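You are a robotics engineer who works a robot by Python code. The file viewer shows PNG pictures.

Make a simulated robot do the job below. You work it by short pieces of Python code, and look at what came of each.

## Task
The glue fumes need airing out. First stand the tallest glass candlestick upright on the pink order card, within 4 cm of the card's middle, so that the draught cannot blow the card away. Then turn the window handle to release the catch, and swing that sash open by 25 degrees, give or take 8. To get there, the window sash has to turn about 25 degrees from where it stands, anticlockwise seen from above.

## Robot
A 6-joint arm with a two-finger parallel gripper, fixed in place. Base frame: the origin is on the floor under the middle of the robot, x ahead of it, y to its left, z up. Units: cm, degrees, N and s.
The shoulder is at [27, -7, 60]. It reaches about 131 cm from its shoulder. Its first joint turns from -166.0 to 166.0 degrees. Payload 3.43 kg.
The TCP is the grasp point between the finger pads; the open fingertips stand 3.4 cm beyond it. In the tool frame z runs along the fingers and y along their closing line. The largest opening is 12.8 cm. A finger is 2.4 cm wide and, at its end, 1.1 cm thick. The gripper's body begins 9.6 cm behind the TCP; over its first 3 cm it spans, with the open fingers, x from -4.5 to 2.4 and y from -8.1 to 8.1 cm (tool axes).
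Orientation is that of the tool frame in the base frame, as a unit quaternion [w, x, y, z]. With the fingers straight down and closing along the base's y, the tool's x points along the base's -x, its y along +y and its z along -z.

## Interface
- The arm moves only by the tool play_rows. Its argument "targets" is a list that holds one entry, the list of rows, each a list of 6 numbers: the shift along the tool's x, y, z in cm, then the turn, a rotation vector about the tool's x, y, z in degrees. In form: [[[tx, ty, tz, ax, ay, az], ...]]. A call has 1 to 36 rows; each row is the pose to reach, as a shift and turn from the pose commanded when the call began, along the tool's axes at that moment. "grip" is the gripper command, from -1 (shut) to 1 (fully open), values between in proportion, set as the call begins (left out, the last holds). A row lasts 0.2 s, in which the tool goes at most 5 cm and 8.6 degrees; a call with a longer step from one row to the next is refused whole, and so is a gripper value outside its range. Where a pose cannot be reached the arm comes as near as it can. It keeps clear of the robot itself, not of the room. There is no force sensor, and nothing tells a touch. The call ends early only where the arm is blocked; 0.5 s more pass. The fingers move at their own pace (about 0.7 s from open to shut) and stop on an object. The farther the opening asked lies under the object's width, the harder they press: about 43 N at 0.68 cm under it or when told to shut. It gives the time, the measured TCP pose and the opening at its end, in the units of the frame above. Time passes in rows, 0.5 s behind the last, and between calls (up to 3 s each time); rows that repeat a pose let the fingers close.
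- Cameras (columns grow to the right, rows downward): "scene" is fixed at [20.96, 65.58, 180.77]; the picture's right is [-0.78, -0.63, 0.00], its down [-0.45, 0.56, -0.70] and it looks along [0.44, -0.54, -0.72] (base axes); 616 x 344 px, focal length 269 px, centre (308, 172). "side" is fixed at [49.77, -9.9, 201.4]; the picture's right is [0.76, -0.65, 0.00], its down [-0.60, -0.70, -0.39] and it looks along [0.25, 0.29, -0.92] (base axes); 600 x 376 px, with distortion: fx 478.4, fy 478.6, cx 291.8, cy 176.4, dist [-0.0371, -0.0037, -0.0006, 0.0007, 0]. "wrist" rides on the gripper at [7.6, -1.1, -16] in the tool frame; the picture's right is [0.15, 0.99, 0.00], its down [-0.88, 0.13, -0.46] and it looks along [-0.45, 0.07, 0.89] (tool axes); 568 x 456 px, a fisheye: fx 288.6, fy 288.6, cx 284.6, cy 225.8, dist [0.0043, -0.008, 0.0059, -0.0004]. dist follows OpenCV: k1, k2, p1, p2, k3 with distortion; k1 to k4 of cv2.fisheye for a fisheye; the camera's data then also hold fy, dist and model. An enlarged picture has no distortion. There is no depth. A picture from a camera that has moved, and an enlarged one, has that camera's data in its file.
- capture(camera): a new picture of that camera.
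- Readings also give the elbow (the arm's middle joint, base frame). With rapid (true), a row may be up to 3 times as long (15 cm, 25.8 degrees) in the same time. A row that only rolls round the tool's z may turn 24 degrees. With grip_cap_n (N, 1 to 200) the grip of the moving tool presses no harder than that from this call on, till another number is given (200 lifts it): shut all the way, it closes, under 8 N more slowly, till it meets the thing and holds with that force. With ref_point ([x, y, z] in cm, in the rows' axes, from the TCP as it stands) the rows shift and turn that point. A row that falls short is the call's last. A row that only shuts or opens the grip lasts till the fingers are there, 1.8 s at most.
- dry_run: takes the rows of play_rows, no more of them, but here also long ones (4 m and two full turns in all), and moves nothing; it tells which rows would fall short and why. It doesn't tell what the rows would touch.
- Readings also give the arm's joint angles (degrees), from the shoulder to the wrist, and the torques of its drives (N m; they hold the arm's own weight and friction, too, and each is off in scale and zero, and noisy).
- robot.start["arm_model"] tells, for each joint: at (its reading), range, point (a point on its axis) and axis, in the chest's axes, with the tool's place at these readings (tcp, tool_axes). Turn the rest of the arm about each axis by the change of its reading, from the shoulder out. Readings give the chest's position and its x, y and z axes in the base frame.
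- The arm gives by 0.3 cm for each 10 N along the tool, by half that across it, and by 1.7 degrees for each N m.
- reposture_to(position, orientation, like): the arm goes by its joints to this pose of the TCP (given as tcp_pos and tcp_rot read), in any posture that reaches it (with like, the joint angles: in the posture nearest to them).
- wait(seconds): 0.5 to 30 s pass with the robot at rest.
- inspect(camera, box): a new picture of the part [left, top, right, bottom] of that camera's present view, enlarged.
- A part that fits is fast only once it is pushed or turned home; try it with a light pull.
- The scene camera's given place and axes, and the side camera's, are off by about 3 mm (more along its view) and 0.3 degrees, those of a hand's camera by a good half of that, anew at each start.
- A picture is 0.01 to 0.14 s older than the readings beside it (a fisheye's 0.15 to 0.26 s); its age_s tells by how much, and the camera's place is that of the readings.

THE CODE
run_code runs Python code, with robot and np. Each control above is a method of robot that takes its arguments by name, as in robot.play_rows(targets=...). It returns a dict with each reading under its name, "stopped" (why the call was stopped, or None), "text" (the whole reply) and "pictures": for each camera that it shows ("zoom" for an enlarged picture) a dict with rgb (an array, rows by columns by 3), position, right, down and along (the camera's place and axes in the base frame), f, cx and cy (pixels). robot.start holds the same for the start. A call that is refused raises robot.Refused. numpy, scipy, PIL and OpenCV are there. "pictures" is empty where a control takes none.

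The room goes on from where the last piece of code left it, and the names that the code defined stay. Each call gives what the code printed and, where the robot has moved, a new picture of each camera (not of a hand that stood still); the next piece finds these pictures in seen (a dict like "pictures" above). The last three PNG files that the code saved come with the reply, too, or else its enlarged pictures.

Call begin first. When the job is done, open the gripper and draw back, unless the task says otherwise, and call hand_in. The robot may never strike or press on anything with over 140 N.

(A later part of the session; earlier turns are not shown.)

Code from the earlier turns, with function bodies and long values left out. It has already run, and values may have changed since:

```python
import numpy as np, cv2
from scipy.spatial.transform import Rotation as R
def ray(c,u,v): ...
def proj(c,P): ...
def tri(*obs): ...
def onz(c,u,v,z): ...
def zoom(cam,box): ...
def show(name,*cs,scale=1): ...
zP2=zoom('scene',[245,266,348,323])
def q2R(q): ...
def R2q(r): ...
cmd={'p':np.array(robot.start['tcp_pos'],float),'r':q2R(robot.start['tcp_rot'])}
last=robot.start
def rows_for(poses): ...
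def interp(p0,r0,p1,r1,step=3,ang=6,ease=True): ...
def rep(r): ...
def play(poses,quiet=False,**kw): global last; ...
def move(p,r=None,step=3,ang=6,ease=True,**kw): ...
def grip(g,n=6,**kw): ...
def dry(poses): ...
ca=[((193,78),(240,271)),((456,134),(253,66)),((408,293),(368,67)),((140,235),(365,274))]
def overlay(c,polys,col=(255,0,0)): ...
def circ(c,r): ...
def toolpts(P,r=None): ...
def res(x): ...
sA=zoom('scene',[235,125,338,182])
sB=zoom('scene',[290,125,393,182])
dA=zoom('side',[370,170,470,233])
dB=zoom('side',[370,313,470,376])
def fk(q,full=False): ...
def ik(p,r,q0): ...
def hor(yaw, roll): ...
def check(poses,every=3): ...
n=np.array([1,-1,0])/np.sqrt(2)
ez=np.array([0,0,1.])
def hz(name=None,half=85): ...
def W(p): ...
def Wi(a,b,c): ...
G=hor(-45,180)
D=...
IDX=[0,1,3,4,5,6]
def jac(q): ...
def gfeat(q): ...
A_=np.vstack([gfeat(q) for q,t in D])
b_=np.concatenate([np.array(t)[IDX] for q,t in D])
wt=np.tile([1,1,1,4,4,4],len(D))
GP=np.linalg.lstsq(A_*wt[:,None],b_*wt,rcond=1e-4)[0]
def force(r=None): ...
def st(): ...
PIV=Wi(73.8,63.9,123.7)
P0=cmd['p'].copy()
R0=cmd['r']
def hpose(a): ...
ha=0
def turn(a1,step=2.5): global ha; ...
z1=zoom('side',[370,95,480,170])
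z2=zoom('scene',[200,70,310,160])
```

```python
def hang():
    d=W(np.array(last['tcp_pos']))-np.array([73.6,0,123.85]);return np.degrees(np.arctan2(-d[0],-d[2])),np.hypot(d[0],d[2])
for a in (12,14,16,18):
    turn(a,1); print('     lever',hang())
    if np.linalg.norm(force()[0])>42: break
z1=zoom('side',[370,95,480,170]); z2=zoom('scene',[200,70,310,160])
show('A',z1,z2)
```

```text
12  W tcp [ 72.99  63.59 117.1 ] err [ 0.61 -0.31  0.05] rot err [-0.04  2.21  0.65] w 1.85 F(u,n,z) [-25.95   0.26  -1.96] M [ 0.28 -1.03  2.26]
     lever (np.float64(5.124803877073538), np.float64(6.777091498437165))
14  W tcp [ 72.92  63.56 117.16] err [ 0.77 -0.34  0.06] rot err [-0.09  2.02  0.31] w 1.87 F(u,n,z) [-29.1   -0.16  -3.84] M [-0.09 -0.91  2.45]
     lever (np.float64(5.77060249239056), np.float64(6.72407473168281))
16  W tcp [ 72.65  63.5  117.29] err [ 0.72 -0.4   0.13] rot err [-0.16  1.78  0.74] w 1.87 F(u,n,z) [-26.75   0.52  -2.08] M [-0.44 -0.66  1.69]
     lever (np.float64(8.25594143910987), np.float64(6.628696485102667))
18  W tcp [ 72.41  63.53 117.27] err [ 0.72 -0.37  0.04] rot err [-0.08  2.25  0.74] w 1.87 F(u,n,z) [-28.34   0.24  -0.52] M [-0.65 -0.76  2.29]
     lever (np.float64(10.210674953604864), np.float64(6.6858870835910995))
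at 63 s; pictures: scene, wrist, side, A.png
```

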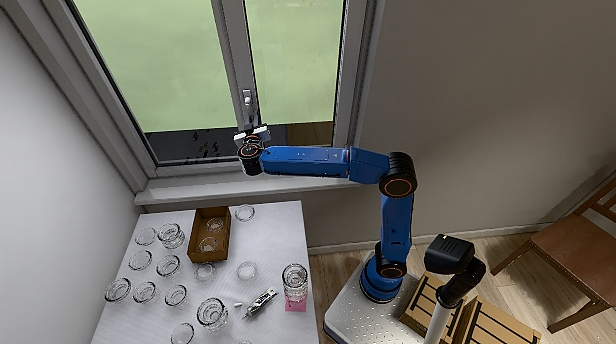

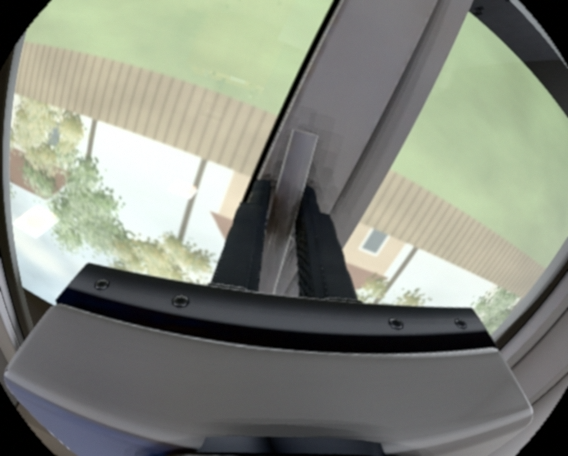

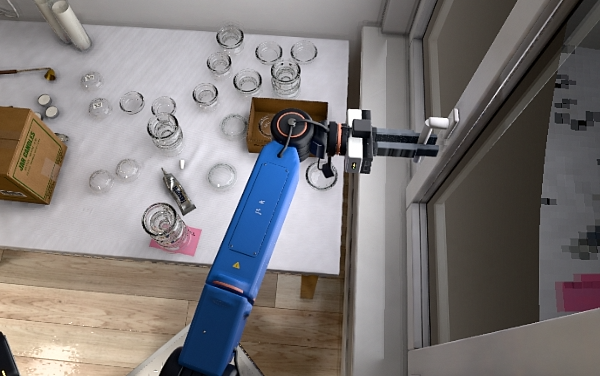

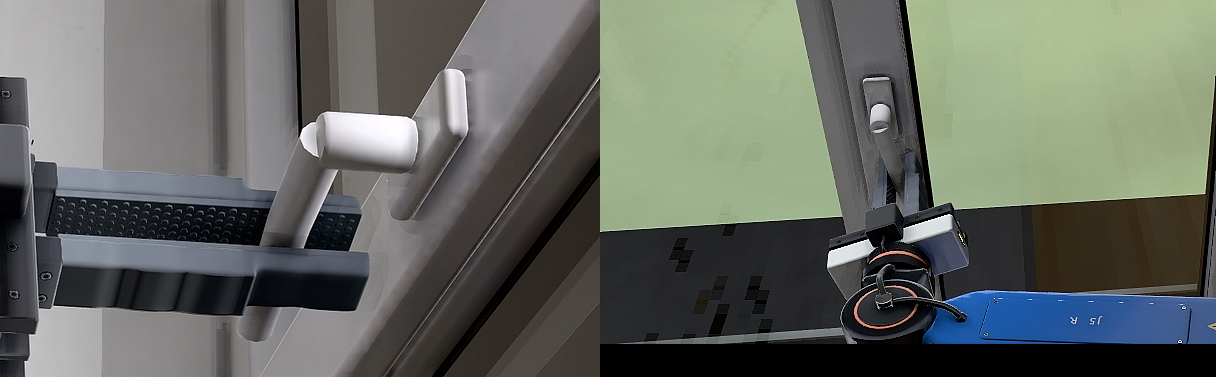

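```python
for a in (28,38,48,58,68,78,85):
    r=turn(a,2.5); print('     lever',hang())
    if r['stopped'] or np.linalg.norm(force()[0])>45: break
z1=zoom('side',[370,95,500,200]); z2=zoom('scene',[200,70,310,160])
show('A',z1,z2)
```

```text
28  W tcp [ 71.29  63.61 117.42] err [ 0.68 -0.29 -0.28] rot err [0.08 1.87 0.82] w 1.88 F(u,n,z) [-23.44   1.64   6.62] M [ 0.53 -0.81  1.41]
     lever (np.float64(19.757012220692687), np.float64(6.8321785703887565))
38  W tcp [ 70.18  63.58 117.9 ] err [ 0.57 -0.32 -0.44] rot err [0.17 1.87 0.44] w 1.87 F(u,n,z) [-18.89   3.5   13.73] M [ 0.82 -1.04  0.68]
     lever (np.float64(29.887335761902097), np.float64(6.8626904036984815))
48  W tcp [ 69.28  63.66 118.69] err [ 0.53 -0.24 -0.46] rot err [0.14 1.87 0.32] w 1.91 F(u,n,z) [-17.63   4.67  18.33] M [-1.23 -0.68  0.85]
     lever (np.float64(39.96736892263113), np.float64(6.732685263775501))
58  W tcp [ 68.52  63.67 119.53] err [ 0.49 -0.23 -0.57] rot err [0.39 1.73 0.21] w 1.91 F(u,n,z) [-12.93   3.12  24.67] M [-0.63 -0.57  0.09]
     lever (np.float64(49.629899470887885), np.float64(6.669523770485096))
68  W tcp [ 67.86  63.65 120.46] err [ 0.37 -0.25 -0.69] rot err [0.61 1.51 0.4 ] w 1.91 F(u,n,z) [-2.66  3.74 32.13] M [-0.17 -0.78 -1.22]
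     lever (np.float64(59.42969030729563), np.float64(6.665417259435405))
78  W tcp [ 67.32  63.78 121.43] err [ 0.17 -0.12 -0.86] rot err [0.74 1.67 0.14] w 1.91 F(u,n,z) [ 4.03  2.84 38.29] M [ 0.62 -0.81 -2.53]
     lever (np.float64(68.93632419553805), np.float64(6.7333459920894745))
85  W tcp [ 67.04  63.77 122.32] err [ 0.01 -0.13 -0.79] rot err [ 0.68  1.42 -0.19] w 1.91 F(u,n,z) [ 8.27  4.7  38.04] M [-0.39 -0.8  -2.11]
     lever (np.float64(76.86996589175615), np.float64(6.735286507903341))
at 71 s; pictures: scene, wrist, side, A.png
```

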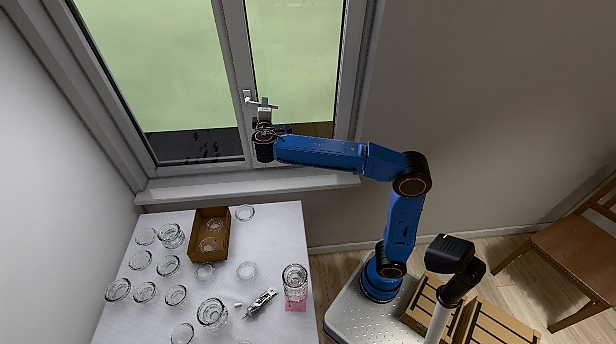

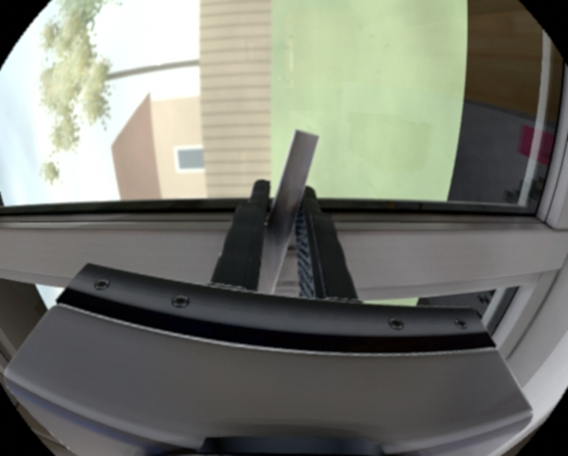

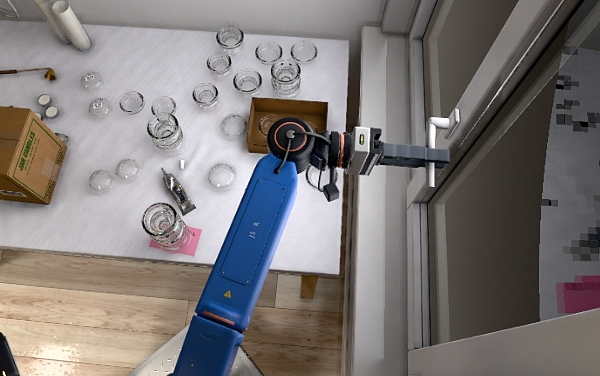

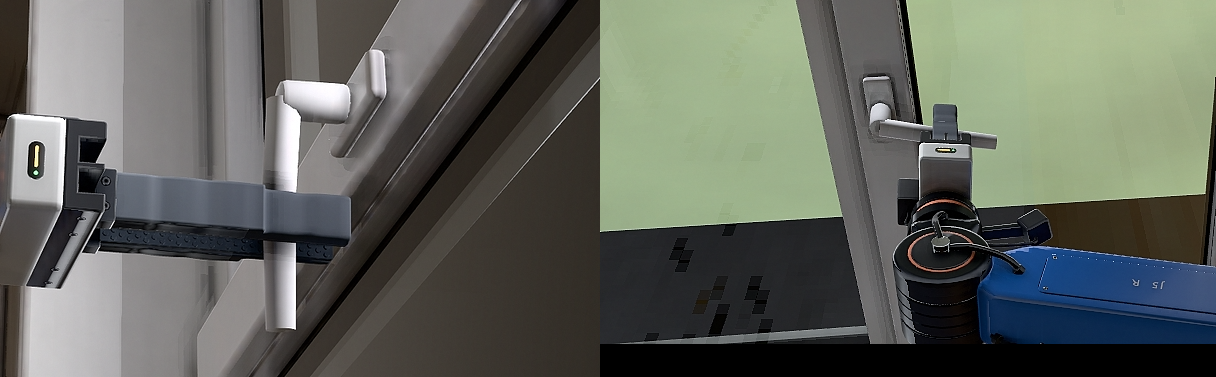

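```python
for a in (89,92,94,96,98):
    r=turn(a,1.5); print('     lever',hang())
    if r['stopped'] or np.linalg.norm(force()[0])>50 or hang()[0]>88.5: break
z1=zoom('side',[370,95,500,200]); z2=zoom('scene',[200,70,310,160])
show('A',z1,z2)
```

```text
89  W tcp [ 67.1   63.74 122.8 ] err [ 0.1  -0.16 -0.78] rot err [ 0.71  1.75 -0.25] w 1.88 F(u,n,z) [10.88  5.09 38.1 ] M [ 0.04 -0.86 -2.73]
     lever (np.float64(80.81764012009036), np.float64(6.579884779111676))
92  W tcp [ 66.91  63.65 123.2 ] err [-0.09 -0.25 -0.74] rot err [ 0.84  1.65 -0.3 ] w 1.92 F(u,n,z) [12.3   6.23 37.11] M [-0.11 -0.86 -2.51]
     lever (np.float64(84.44766527199783), np.float64(6.718004586025783))
94  W tcp [ 66.92  63.68 123.36] err [-0.1  -0.22 -0.81] rot err [ 0.8   1.18 -0.46] w 1.92 F(u,n,z) [15.69  5.92 38.78] M [-0.4  -0.67 -2.74]
     lever (np.float64(85.80431309470434), np.float64(6.697363245035845))
96  W tcp [ 66.99  63.77 123.66] err [-0.05 -0.13 -0.75] rot err [ 0.73  1.22 -0.47] w 1.86 F(u,n,z) [14.8   4.9  40.19] M [ 0.63 -0.71 -3.24]
     lever (np.float64(88.35320193379513), np.float64(6.61143423297026))
98  W tcp [ 66.98  63.66 123.75] err [-0.08 -0.24 -0.9 ] rot err [ 0.66  1.88 -0.52] w 1.88 F(u,n,z) [17.05  6.43 43.29] M [ 0.08 -0.99 -2.97]
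     lever (np.float64(89.13401801198934), np.float64(6.616530344432619))
at 75 s; pictures: scene, wrist, side, A.png
```

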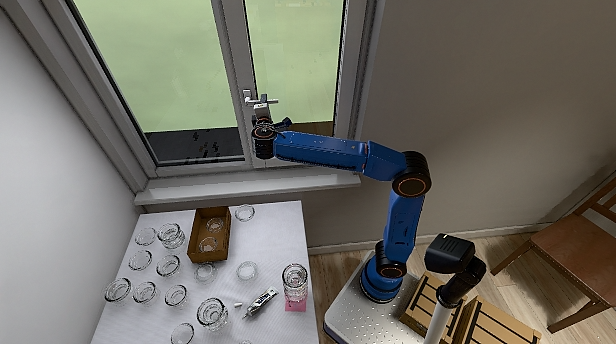

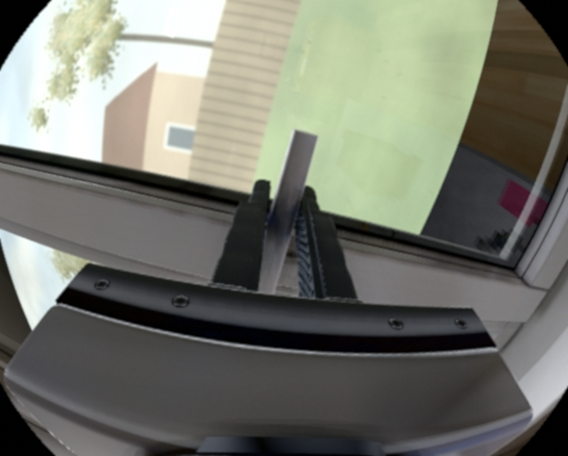

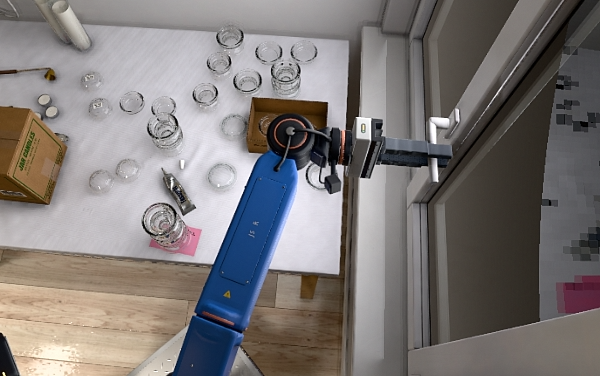

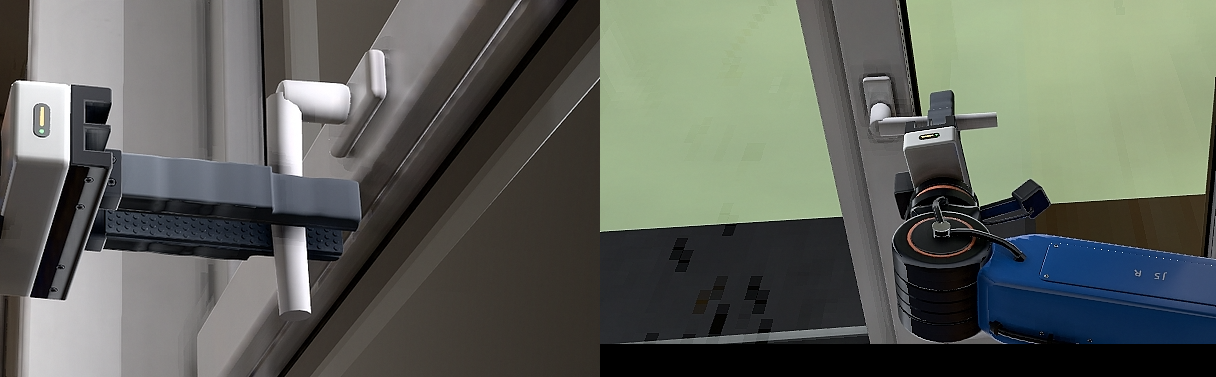

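```python
turn(89.5,1.5);print(hang())
def onn(c,u_,v_,nn):
    o,d=ray(c,u_,v_);return o+d*(nn-o@n)/(d@n)
for nn in (69.7,68.9):
    print(nn,[W(onn(sB,*p,nn)) for p in [(339,117),(329,189)]])
for nm,c,p in (('L',sA,(112,259)),('j1',sA,(186,253)),('j2',sB,(256,223)),('R',sB,(323,219))): print(nm,W(onn(c,*p,69.7)))
wv=robot.capture(camera='wrist')['pictures']['wrist']
print(proj(wv,[Wi(29,68,90),Wi(29,68,124),Wi(29,68,160)]))
```

```text
89.5  W tcp [ 66.8   63.8  123.75] err [-0.2  -0.1   0.11] rot err [ 0.   -0.5  -0.28] w 1.63 F(u,n,z) [ 4.26 -0.51  9.38] M [ 0.45  0.14 -1.23]
(np.float64(89.15742895621383), np.float64(6.800357676502699))
69.7 [array([30.65, 69.7 , 94.05]), array([30.69, 69.7 , 85.92])]
68.9 [array([30.89, 68.9 , 94.74]), array([30.93, 68.9 , 86.67])]
L [78.36 69.7  82.47]
j1 [71.99 69.7  82.52]
j2 [36.91 69.7  82.48]
R [30.87 69.7  82.34]
[[ 613.78  -37.49]
 [ 349.17 -194.69]
 [  13.29 -138.95]]
at 76 s; pictures: scene, wrist, side
```

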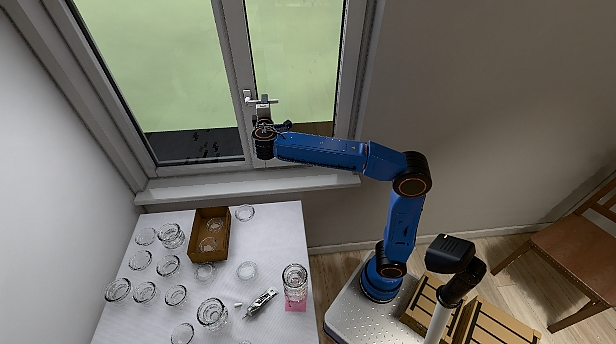

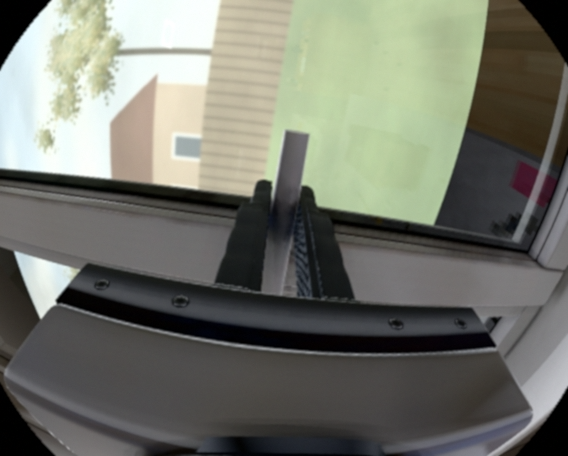

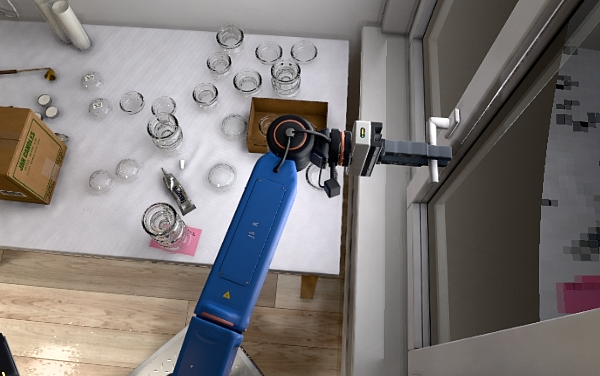

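```python
HG=Wi(29.5,68.2,0); P1=cmd['p'].copy(); R1=cmd['r']; T1=np.array(last['tcp_pos'])
def spose(a):
    Q=R.from_rotvec(ez*np.radians(a));return HG+Q.apply(P1-HG),Q*R1
check([spose(a) for a in range(0,31,5)],every=1)
sa=0
def sang():
    h=Wi(29.3,68.1,0);v0=(T1-h)[:2];v=(np.array(last['tcp_pos'])-h)[:2]
    return round(float(np.degrees(np.arctan2(v[1],v[0])-np.arctan2(v0[1],v0[0]))),2)
def swing(a1,step=0.7):
    global sa
    k=int(np.ceil(abs(a1-sa)/step))
    r=play([spose(a) for a in np.linspace(sa,a1,k+1)[1:]],quiet=True);sa=a1
    print(a1,end='');st();print('    sash',sang());return r
for a in (0.7,1.4,2.1,3,4):
    r=swing(a,0.35)
    if r['stopped'] or np.linalg.norm(force()[0])>40: break
z1=zoom('side',[350,95,500,220]); z2=zoom('scene',[200,70,380,180])
show('A',z1,z2)
```

```text
0 [ 92.56   2.19 123.64] [-29.49   1.91   0.    85.68 -89.34  74.49  -2.  ] 0.0 wrist [ 74.81  19.94 123.64]
1 [ 89.9    4.13 123.64] [-32.06  -1.53   0.    89.45 -89.33  72.07  -1.68] 0.0 wrist [ 70.67  20.26 123.64]
2 [ 87.07   5.82 123.64] [-34.65  -5.03   0.    93.04 -89.27  69.66  -1.62] 0.0 wrist [ 66.51  20.22 123.64]
3 [ 84.11   7.26 123.64] [-37.26  -8.59   0.    96.43 -89.1   67.27  -1.84] 0.0 wrist [ 62.37  19.81 123.64]
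4 [ 81.04   8.44 123.64] [-39.88 -12.23   0.    99.62 -88.78  64.9   -2.38] 0.0 wrist [ 58.29  19.05 123.64]
5 [ 77.87   9.34 123.64] [-42.53 -15.93   0.   102.6  -88.27  62.57  -3.26] 0.0 wrist [ 54.28  17.93 123.64]
6 [ 74.64   9.97 123.64] [-45.21 -19.71   0.   105.34 -87.5   60.3   -4.53] 0.0 wrist [ 50.39  16.47 123.64]
0.7  W tcp [ 66.89  63.24 123.79] err [-0.05 -0.2   0.15] rot err [-0.04 -0.42 -0.19] w 1.63 F(u,n,z) [-1.44 -0.65  5.82] M [-0.09  0.17 -0.27]
    sash 0.82
1.4  W tcp [ 66.7   62.77 123.89] err [-0.18 -0.22  0.25] rot err [ 0.03 -0.39 -0.19] w 1.63 F(u,n,z) [-1.33  0.45  4.9 ] M [ 0.58  0.16 -0.51]
    sash 1.57
2.1  W tcp [ 66.71  62.37 123.86] err [-0.11 -0.16  0.22] rot err [ 0.1  -0.37 -0.2 ] w 1.63 F(u,n,z) [ 1.25 -0.9   3.54] M [ 0.61  0.17 -0.57]
    sash 2.18
3  W tcp [ 66.62  61.82 123.95] err [-0.11 -0.12  0.31] rot err [-0.01 -0.32 -0.12] w 1.63 F(u,n,z) [ 1.34 -1.13  0.42] M [-0.25  0.41 -0.58]
    sash 3.01
4  W tcp [ 66.48  61.07 123.7 ] err [-0.13 -0.23  0.06] rot err [-0.2  -0.3   0.03] w 1.63 F(u,n,z) [-3.36  0.34  0.95] M [0.15 0.13 0.48]
    sash 4.17
at 80 s; pictures: scene, wrist, side, A.png
```

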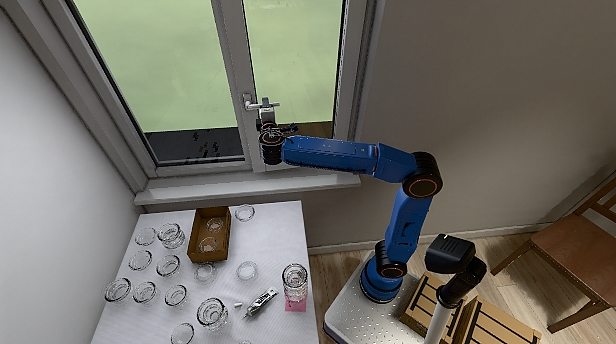

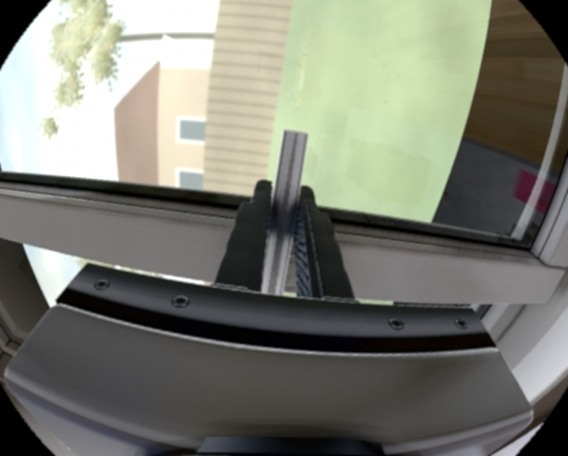

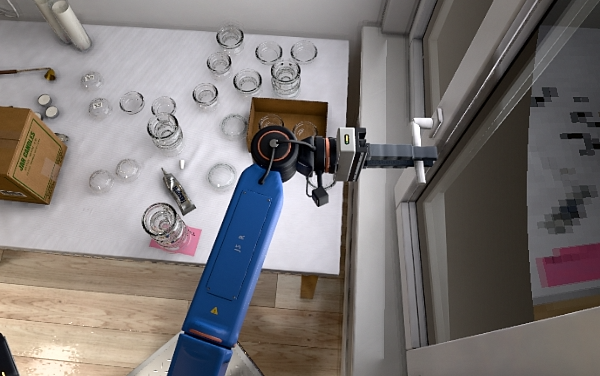

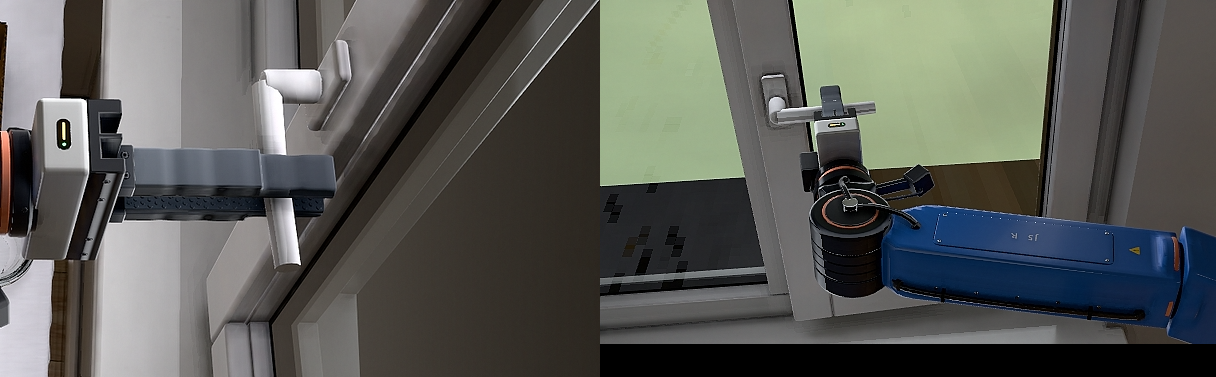

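```python
for a in (9,14,19,23,25):
    r=swing(a,0.8 if a<24 else 0.4)
    if r['stopped'] or np.linalg.norm(force()[0])>35: break
grip(-1,n=3,quiet=True);st();print(sang())
z1=zoom('side',[280,95,500,376]); z2=zoom('scene',[200,70,380,220])
show('A',z1,z2)
```

```text
9  W tcp [ 65.61  57.9  123.74] err [-0.26 -0.19  0.1 ] rot err [-0.31 -0.06  0.18] w 1.63 F(u,n,z) [ 1.02 -1.18  2.27] M [ 0.41  0.18 -0.68]
    sash 9.16
14  W tcp [ 64.62  54.79 123.82] err [-0.22 -0.16  0.18] rot err [-0.21 -0.17 -0.21] w 1.63 F(u,n,z) [ 1.37 -1.71 -4.08] M [-0.32  0.33  0.1 ]
    sash 14.1
19  W tcp [ 63.31  51.91 123.77] err [-0.25 -0.02  0.13] rot err [-0.2  -0.32 -0.13] w 1.63 F(u,n,z) [ 1.34 -2.57  0.01] M [-0.08  0.29 -0.28]
    sash 18.92
23  W tcp [ 62.04  49.55 123.81] err [-0.3  -0.04  0.17] rot err [-0.15 -0.29 -0.31] w 1.63 F(u,n,z) [ 3.8  -2.83 -1.77] M [ 0.47 -0.09  0.07]
    sash 22.99
25  W tcp [ 61.37  48.27 123.85] err [-0.3  -0.18  0.21] rot err [-0.35 -0.15 -0.1 ] w 1.63 F(u,n,z) [ 1.72 -2.9  -0.28] M [-0.17  0.39 -0.54]
    sash 25.19
  W tcp [ 61.37  48.27 123.85] err [-0.3  -0.18  0.21] rot err [-0.35 -0.15 -0.1 ] w 1.63 F(u,n,z) [-0.03 -0.56  1.13] M [ 0.57 -0.22  0.17]
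25.19
at 89 s; pictures: scene, wrist, side, A.png
```

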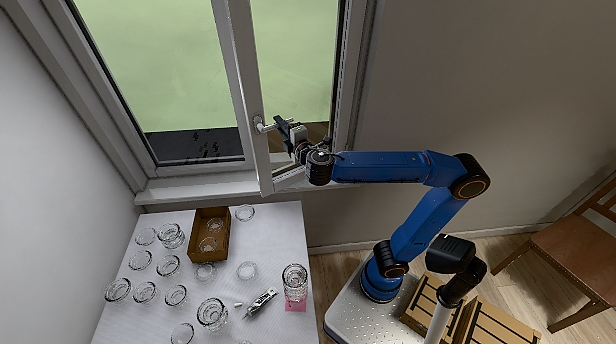

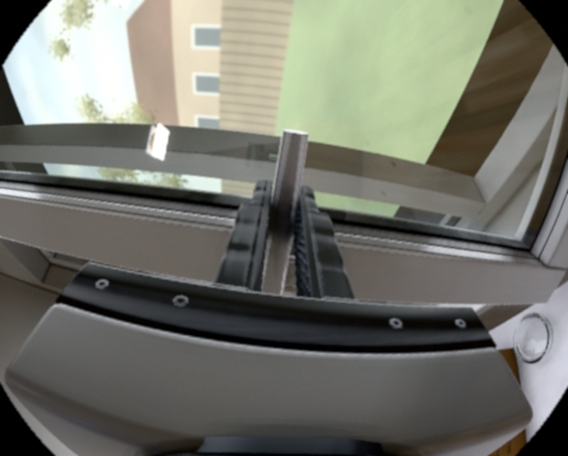

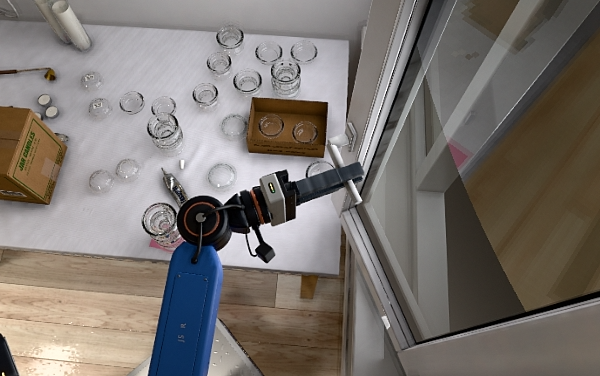

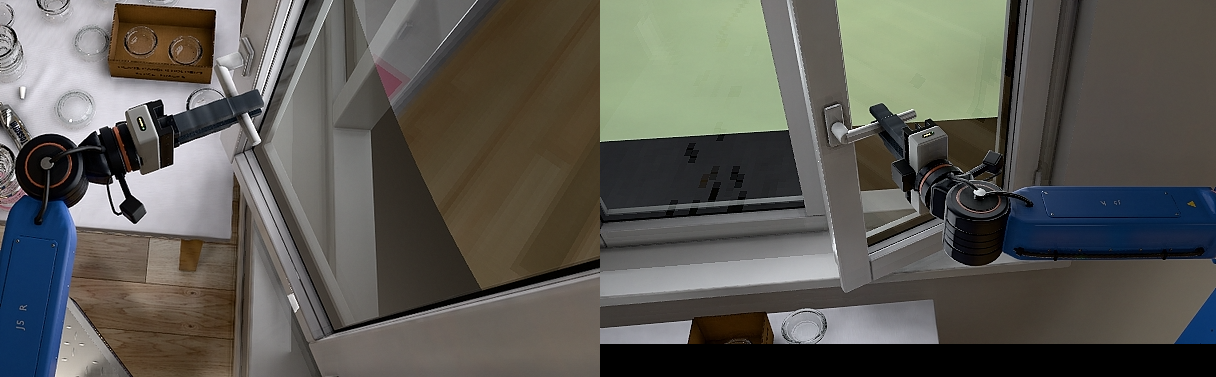

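```python
grip(0.0,n=7,quiet=True);st()
tz=cmd['r'].apply([0,0,1])
move(cmd['p']-7*tz,step=1.2)
z1=zoom('side',[280,95,500,376]); z2=zoom('scene',[200,70,380,220])
show('A',z1,z2)
```

```text
W tcp [ 61.3   48.47 123.88] err [-0.37  0.02  0.24] rot err [-0.03 -0.09 -0.1 ] w 6.39 F(u,n,z) [ 0.43 -0.68  0.22] M [ 0.01  0.03 -0.23]
t 94.2 tcp [70.98, 11.68, 123.71] rot [0.407, -0.403, 0.581, -0.578] w 6.39 stopped None
  q [-53.5, -18.8, 0.0, 104.3, -88.9, 73.7, -4.1] tau [-1.16, -3.49, 0.3, -21.32, -1.72, -0.09, 0.04]
  err pos [-0.31 -0.06  0.07] err rot [-0.08  0.05 -0.1 ]
at 94 s; pictures: scene, wrist, side, A.png
```

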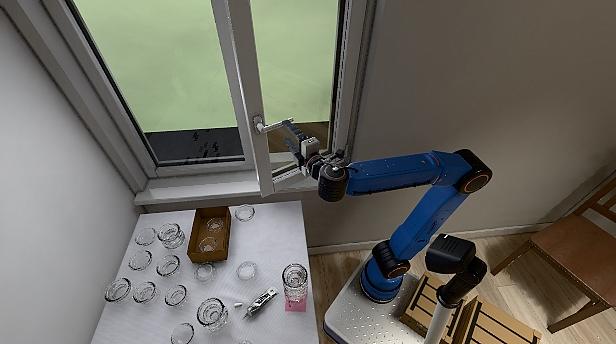

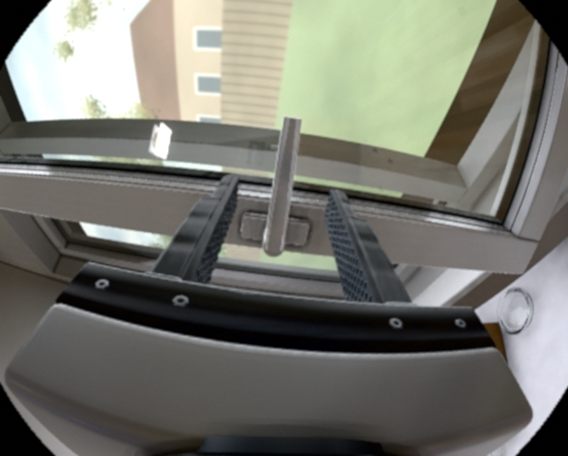

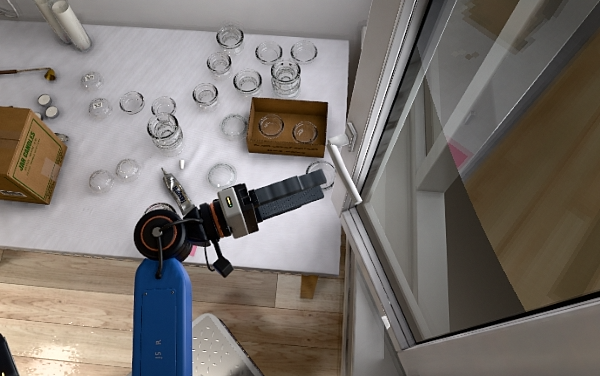

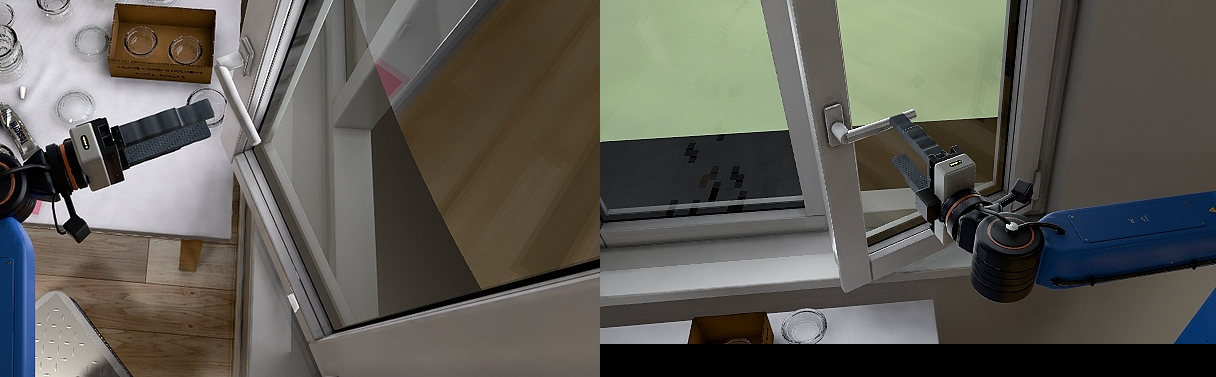

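```python
pa=np.array([68,28,126.]);pb=np.array([84,50,127.]);rb=hor(20,90)
path=interp(cmd['p'],cmd['r'],pa,cmd['r'],2.5)+interp(pa,cmd['r'],pb,rb,3,5)
check(path,every=5)
play(path)
grip(1,n=4,quiet=True)
robot.wait(seconds=10)
e1=zoom('side',[310,170,450,376]); e2=zoom('scene',[235,140,365,212])
f1=zoom('side',[126,195,226,262]); f2=zoom('scene',[245,255,348,323])
show('A',e1,e2);show('B',f1,f2)
```

```text
0 [ 71.21  12.12 123.7 ] [-53.42 -18.3    0.   104.28 -88.81  73.46  -3.69] 0.0 wrist [ 47.63  20.7  123.7 ]
5 [ 69.42  20.97 124.98] [-62.8  -11.59   0.    97.5  -89.49  82.82  -3.63] 0.0 wrist [ 45.84  29.56 124.98]
10 [ 68.  28. 126.] [-68.27  -5.67   0.    90.88 -89.86  88.27  -4.3 ] 0.0 wrist [ 44.41  36.59 126.  ]
15 [ 72.66  34.41 126.29] [-65.24  -2.93   0.    87.79 -88.53  73.63  -4.98] 0.0 wrist [ 47.83  38.06 126.28]
20 [ 80.83  45.64 126.8 ] [-58.34   3.35   0.    80.29 -83.99  46.6   -8.64] 0.0 wrist [ 56.28  40.39 126.79]
24 [ 84.  50. 127.] [-55.44   6.67   0.    76.07 -79.93  36.08 -12.4 ] 0.0 wrist [ 60.41  41.42 127.  ]
t 100.2 tcp [83.84, 50.02, 127.15] rot [-0.578, 0.58, -0.406, 0.406] w 6.39 stopped None
  q [-55.7, 6.4, 0.0, 75.9, -79.5, 36.5, -13.0] tau [-0.34, -26.46, -0.24, -22.08, -0.89, -0.23, 0.0]
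  err pos [-0.16  0.02  0.15] err rot [-0.13  0.09 -0.08]
at 112 s; pictures: scene, wrist, side, A.png, B.png
```

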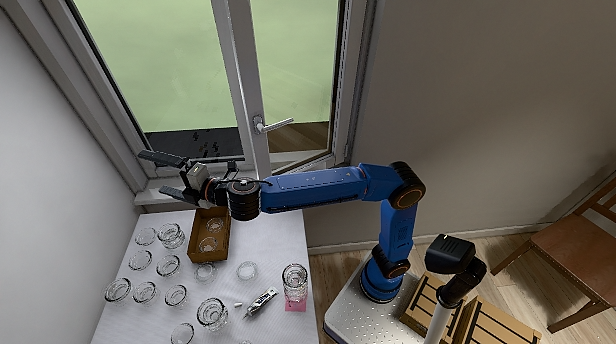

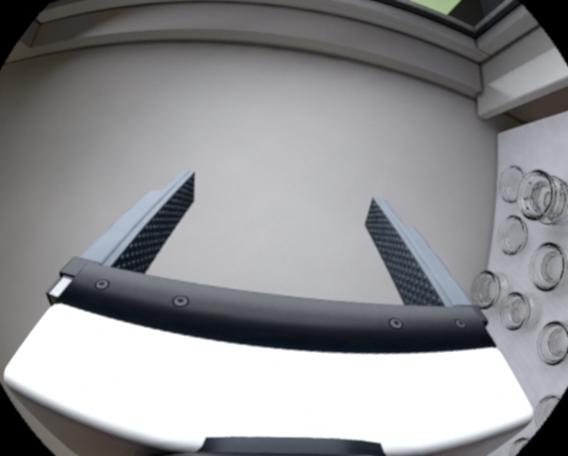

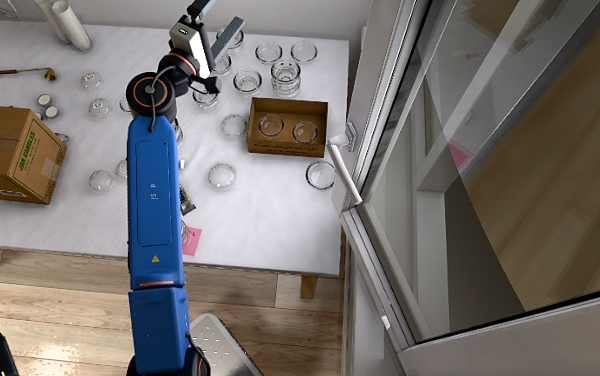

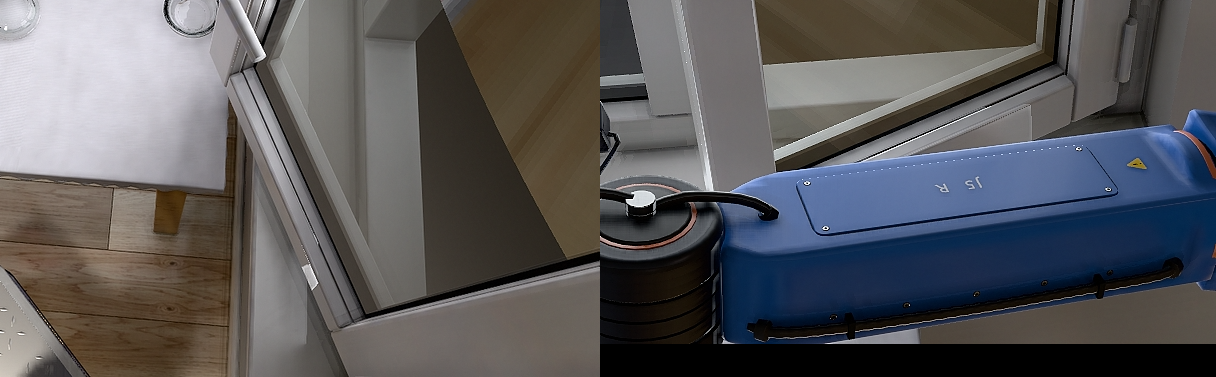

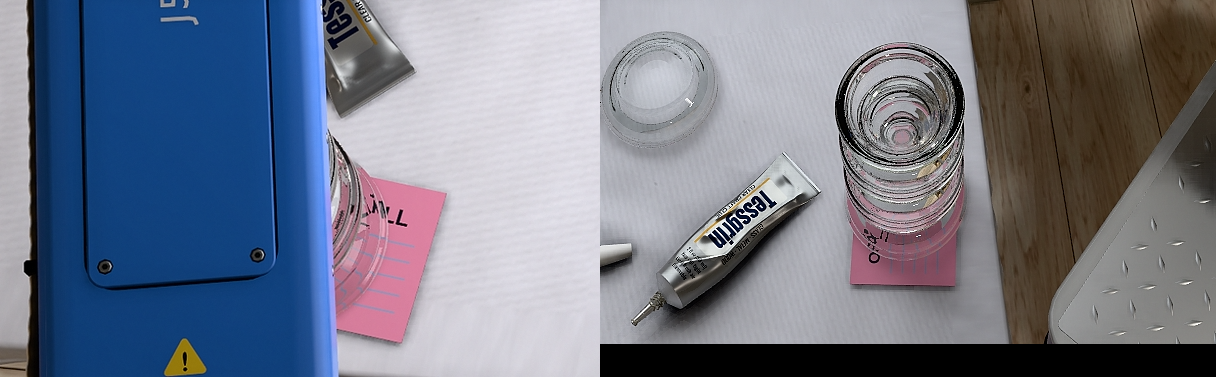

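```python
def az(c1,p1,c2,p2,z):
    d=onz(c1,*p1,z)-onz(c2,*p2,z);return np.degrees(np.arctan2(d[1],d[0]))
a0=az(dA,(340,200),dB,(359,197),89.5);a1=az(e1,(254,68),e1,(366,316),89.5);print('side',a0,a1,a1-a0)
b0=az(sA,(183,174),sB,(252,145),89.5);b1=az(e2,(178,174),e2,(455,63),89.5);print('scene',b0,b1,b1-b0)
cc=np.mean([onz(zP2,*b,75.3) for a,b in ca],0)
print('card',cc,'corners now',onz(f2,250,284,75.3),onz(f2,356,286,75.3),'before',onz(zP2,240,271,75.3),onz(zP2,365,274,75.3))
print('top',onz(f2,300,104,91.3))
```

```text
side 44.926593023958795 70.25867578317684 25.332082759218046
scene 45.04414458295298 68.88082032246267 23.836675739509687
card [48.53 38.35 75.3 ] corners now [47.64 45.7  75.3 ] [41.61 41.03 75.3 ] before [47.63 45.65 75.3 ] [41.59 41.02 75.3 ]
top [48.49 38.34 91.3 ]
at 112 s; pictures: none, as the robot has not moved
```

Request:
hand_in()

```text
Handed in.
```

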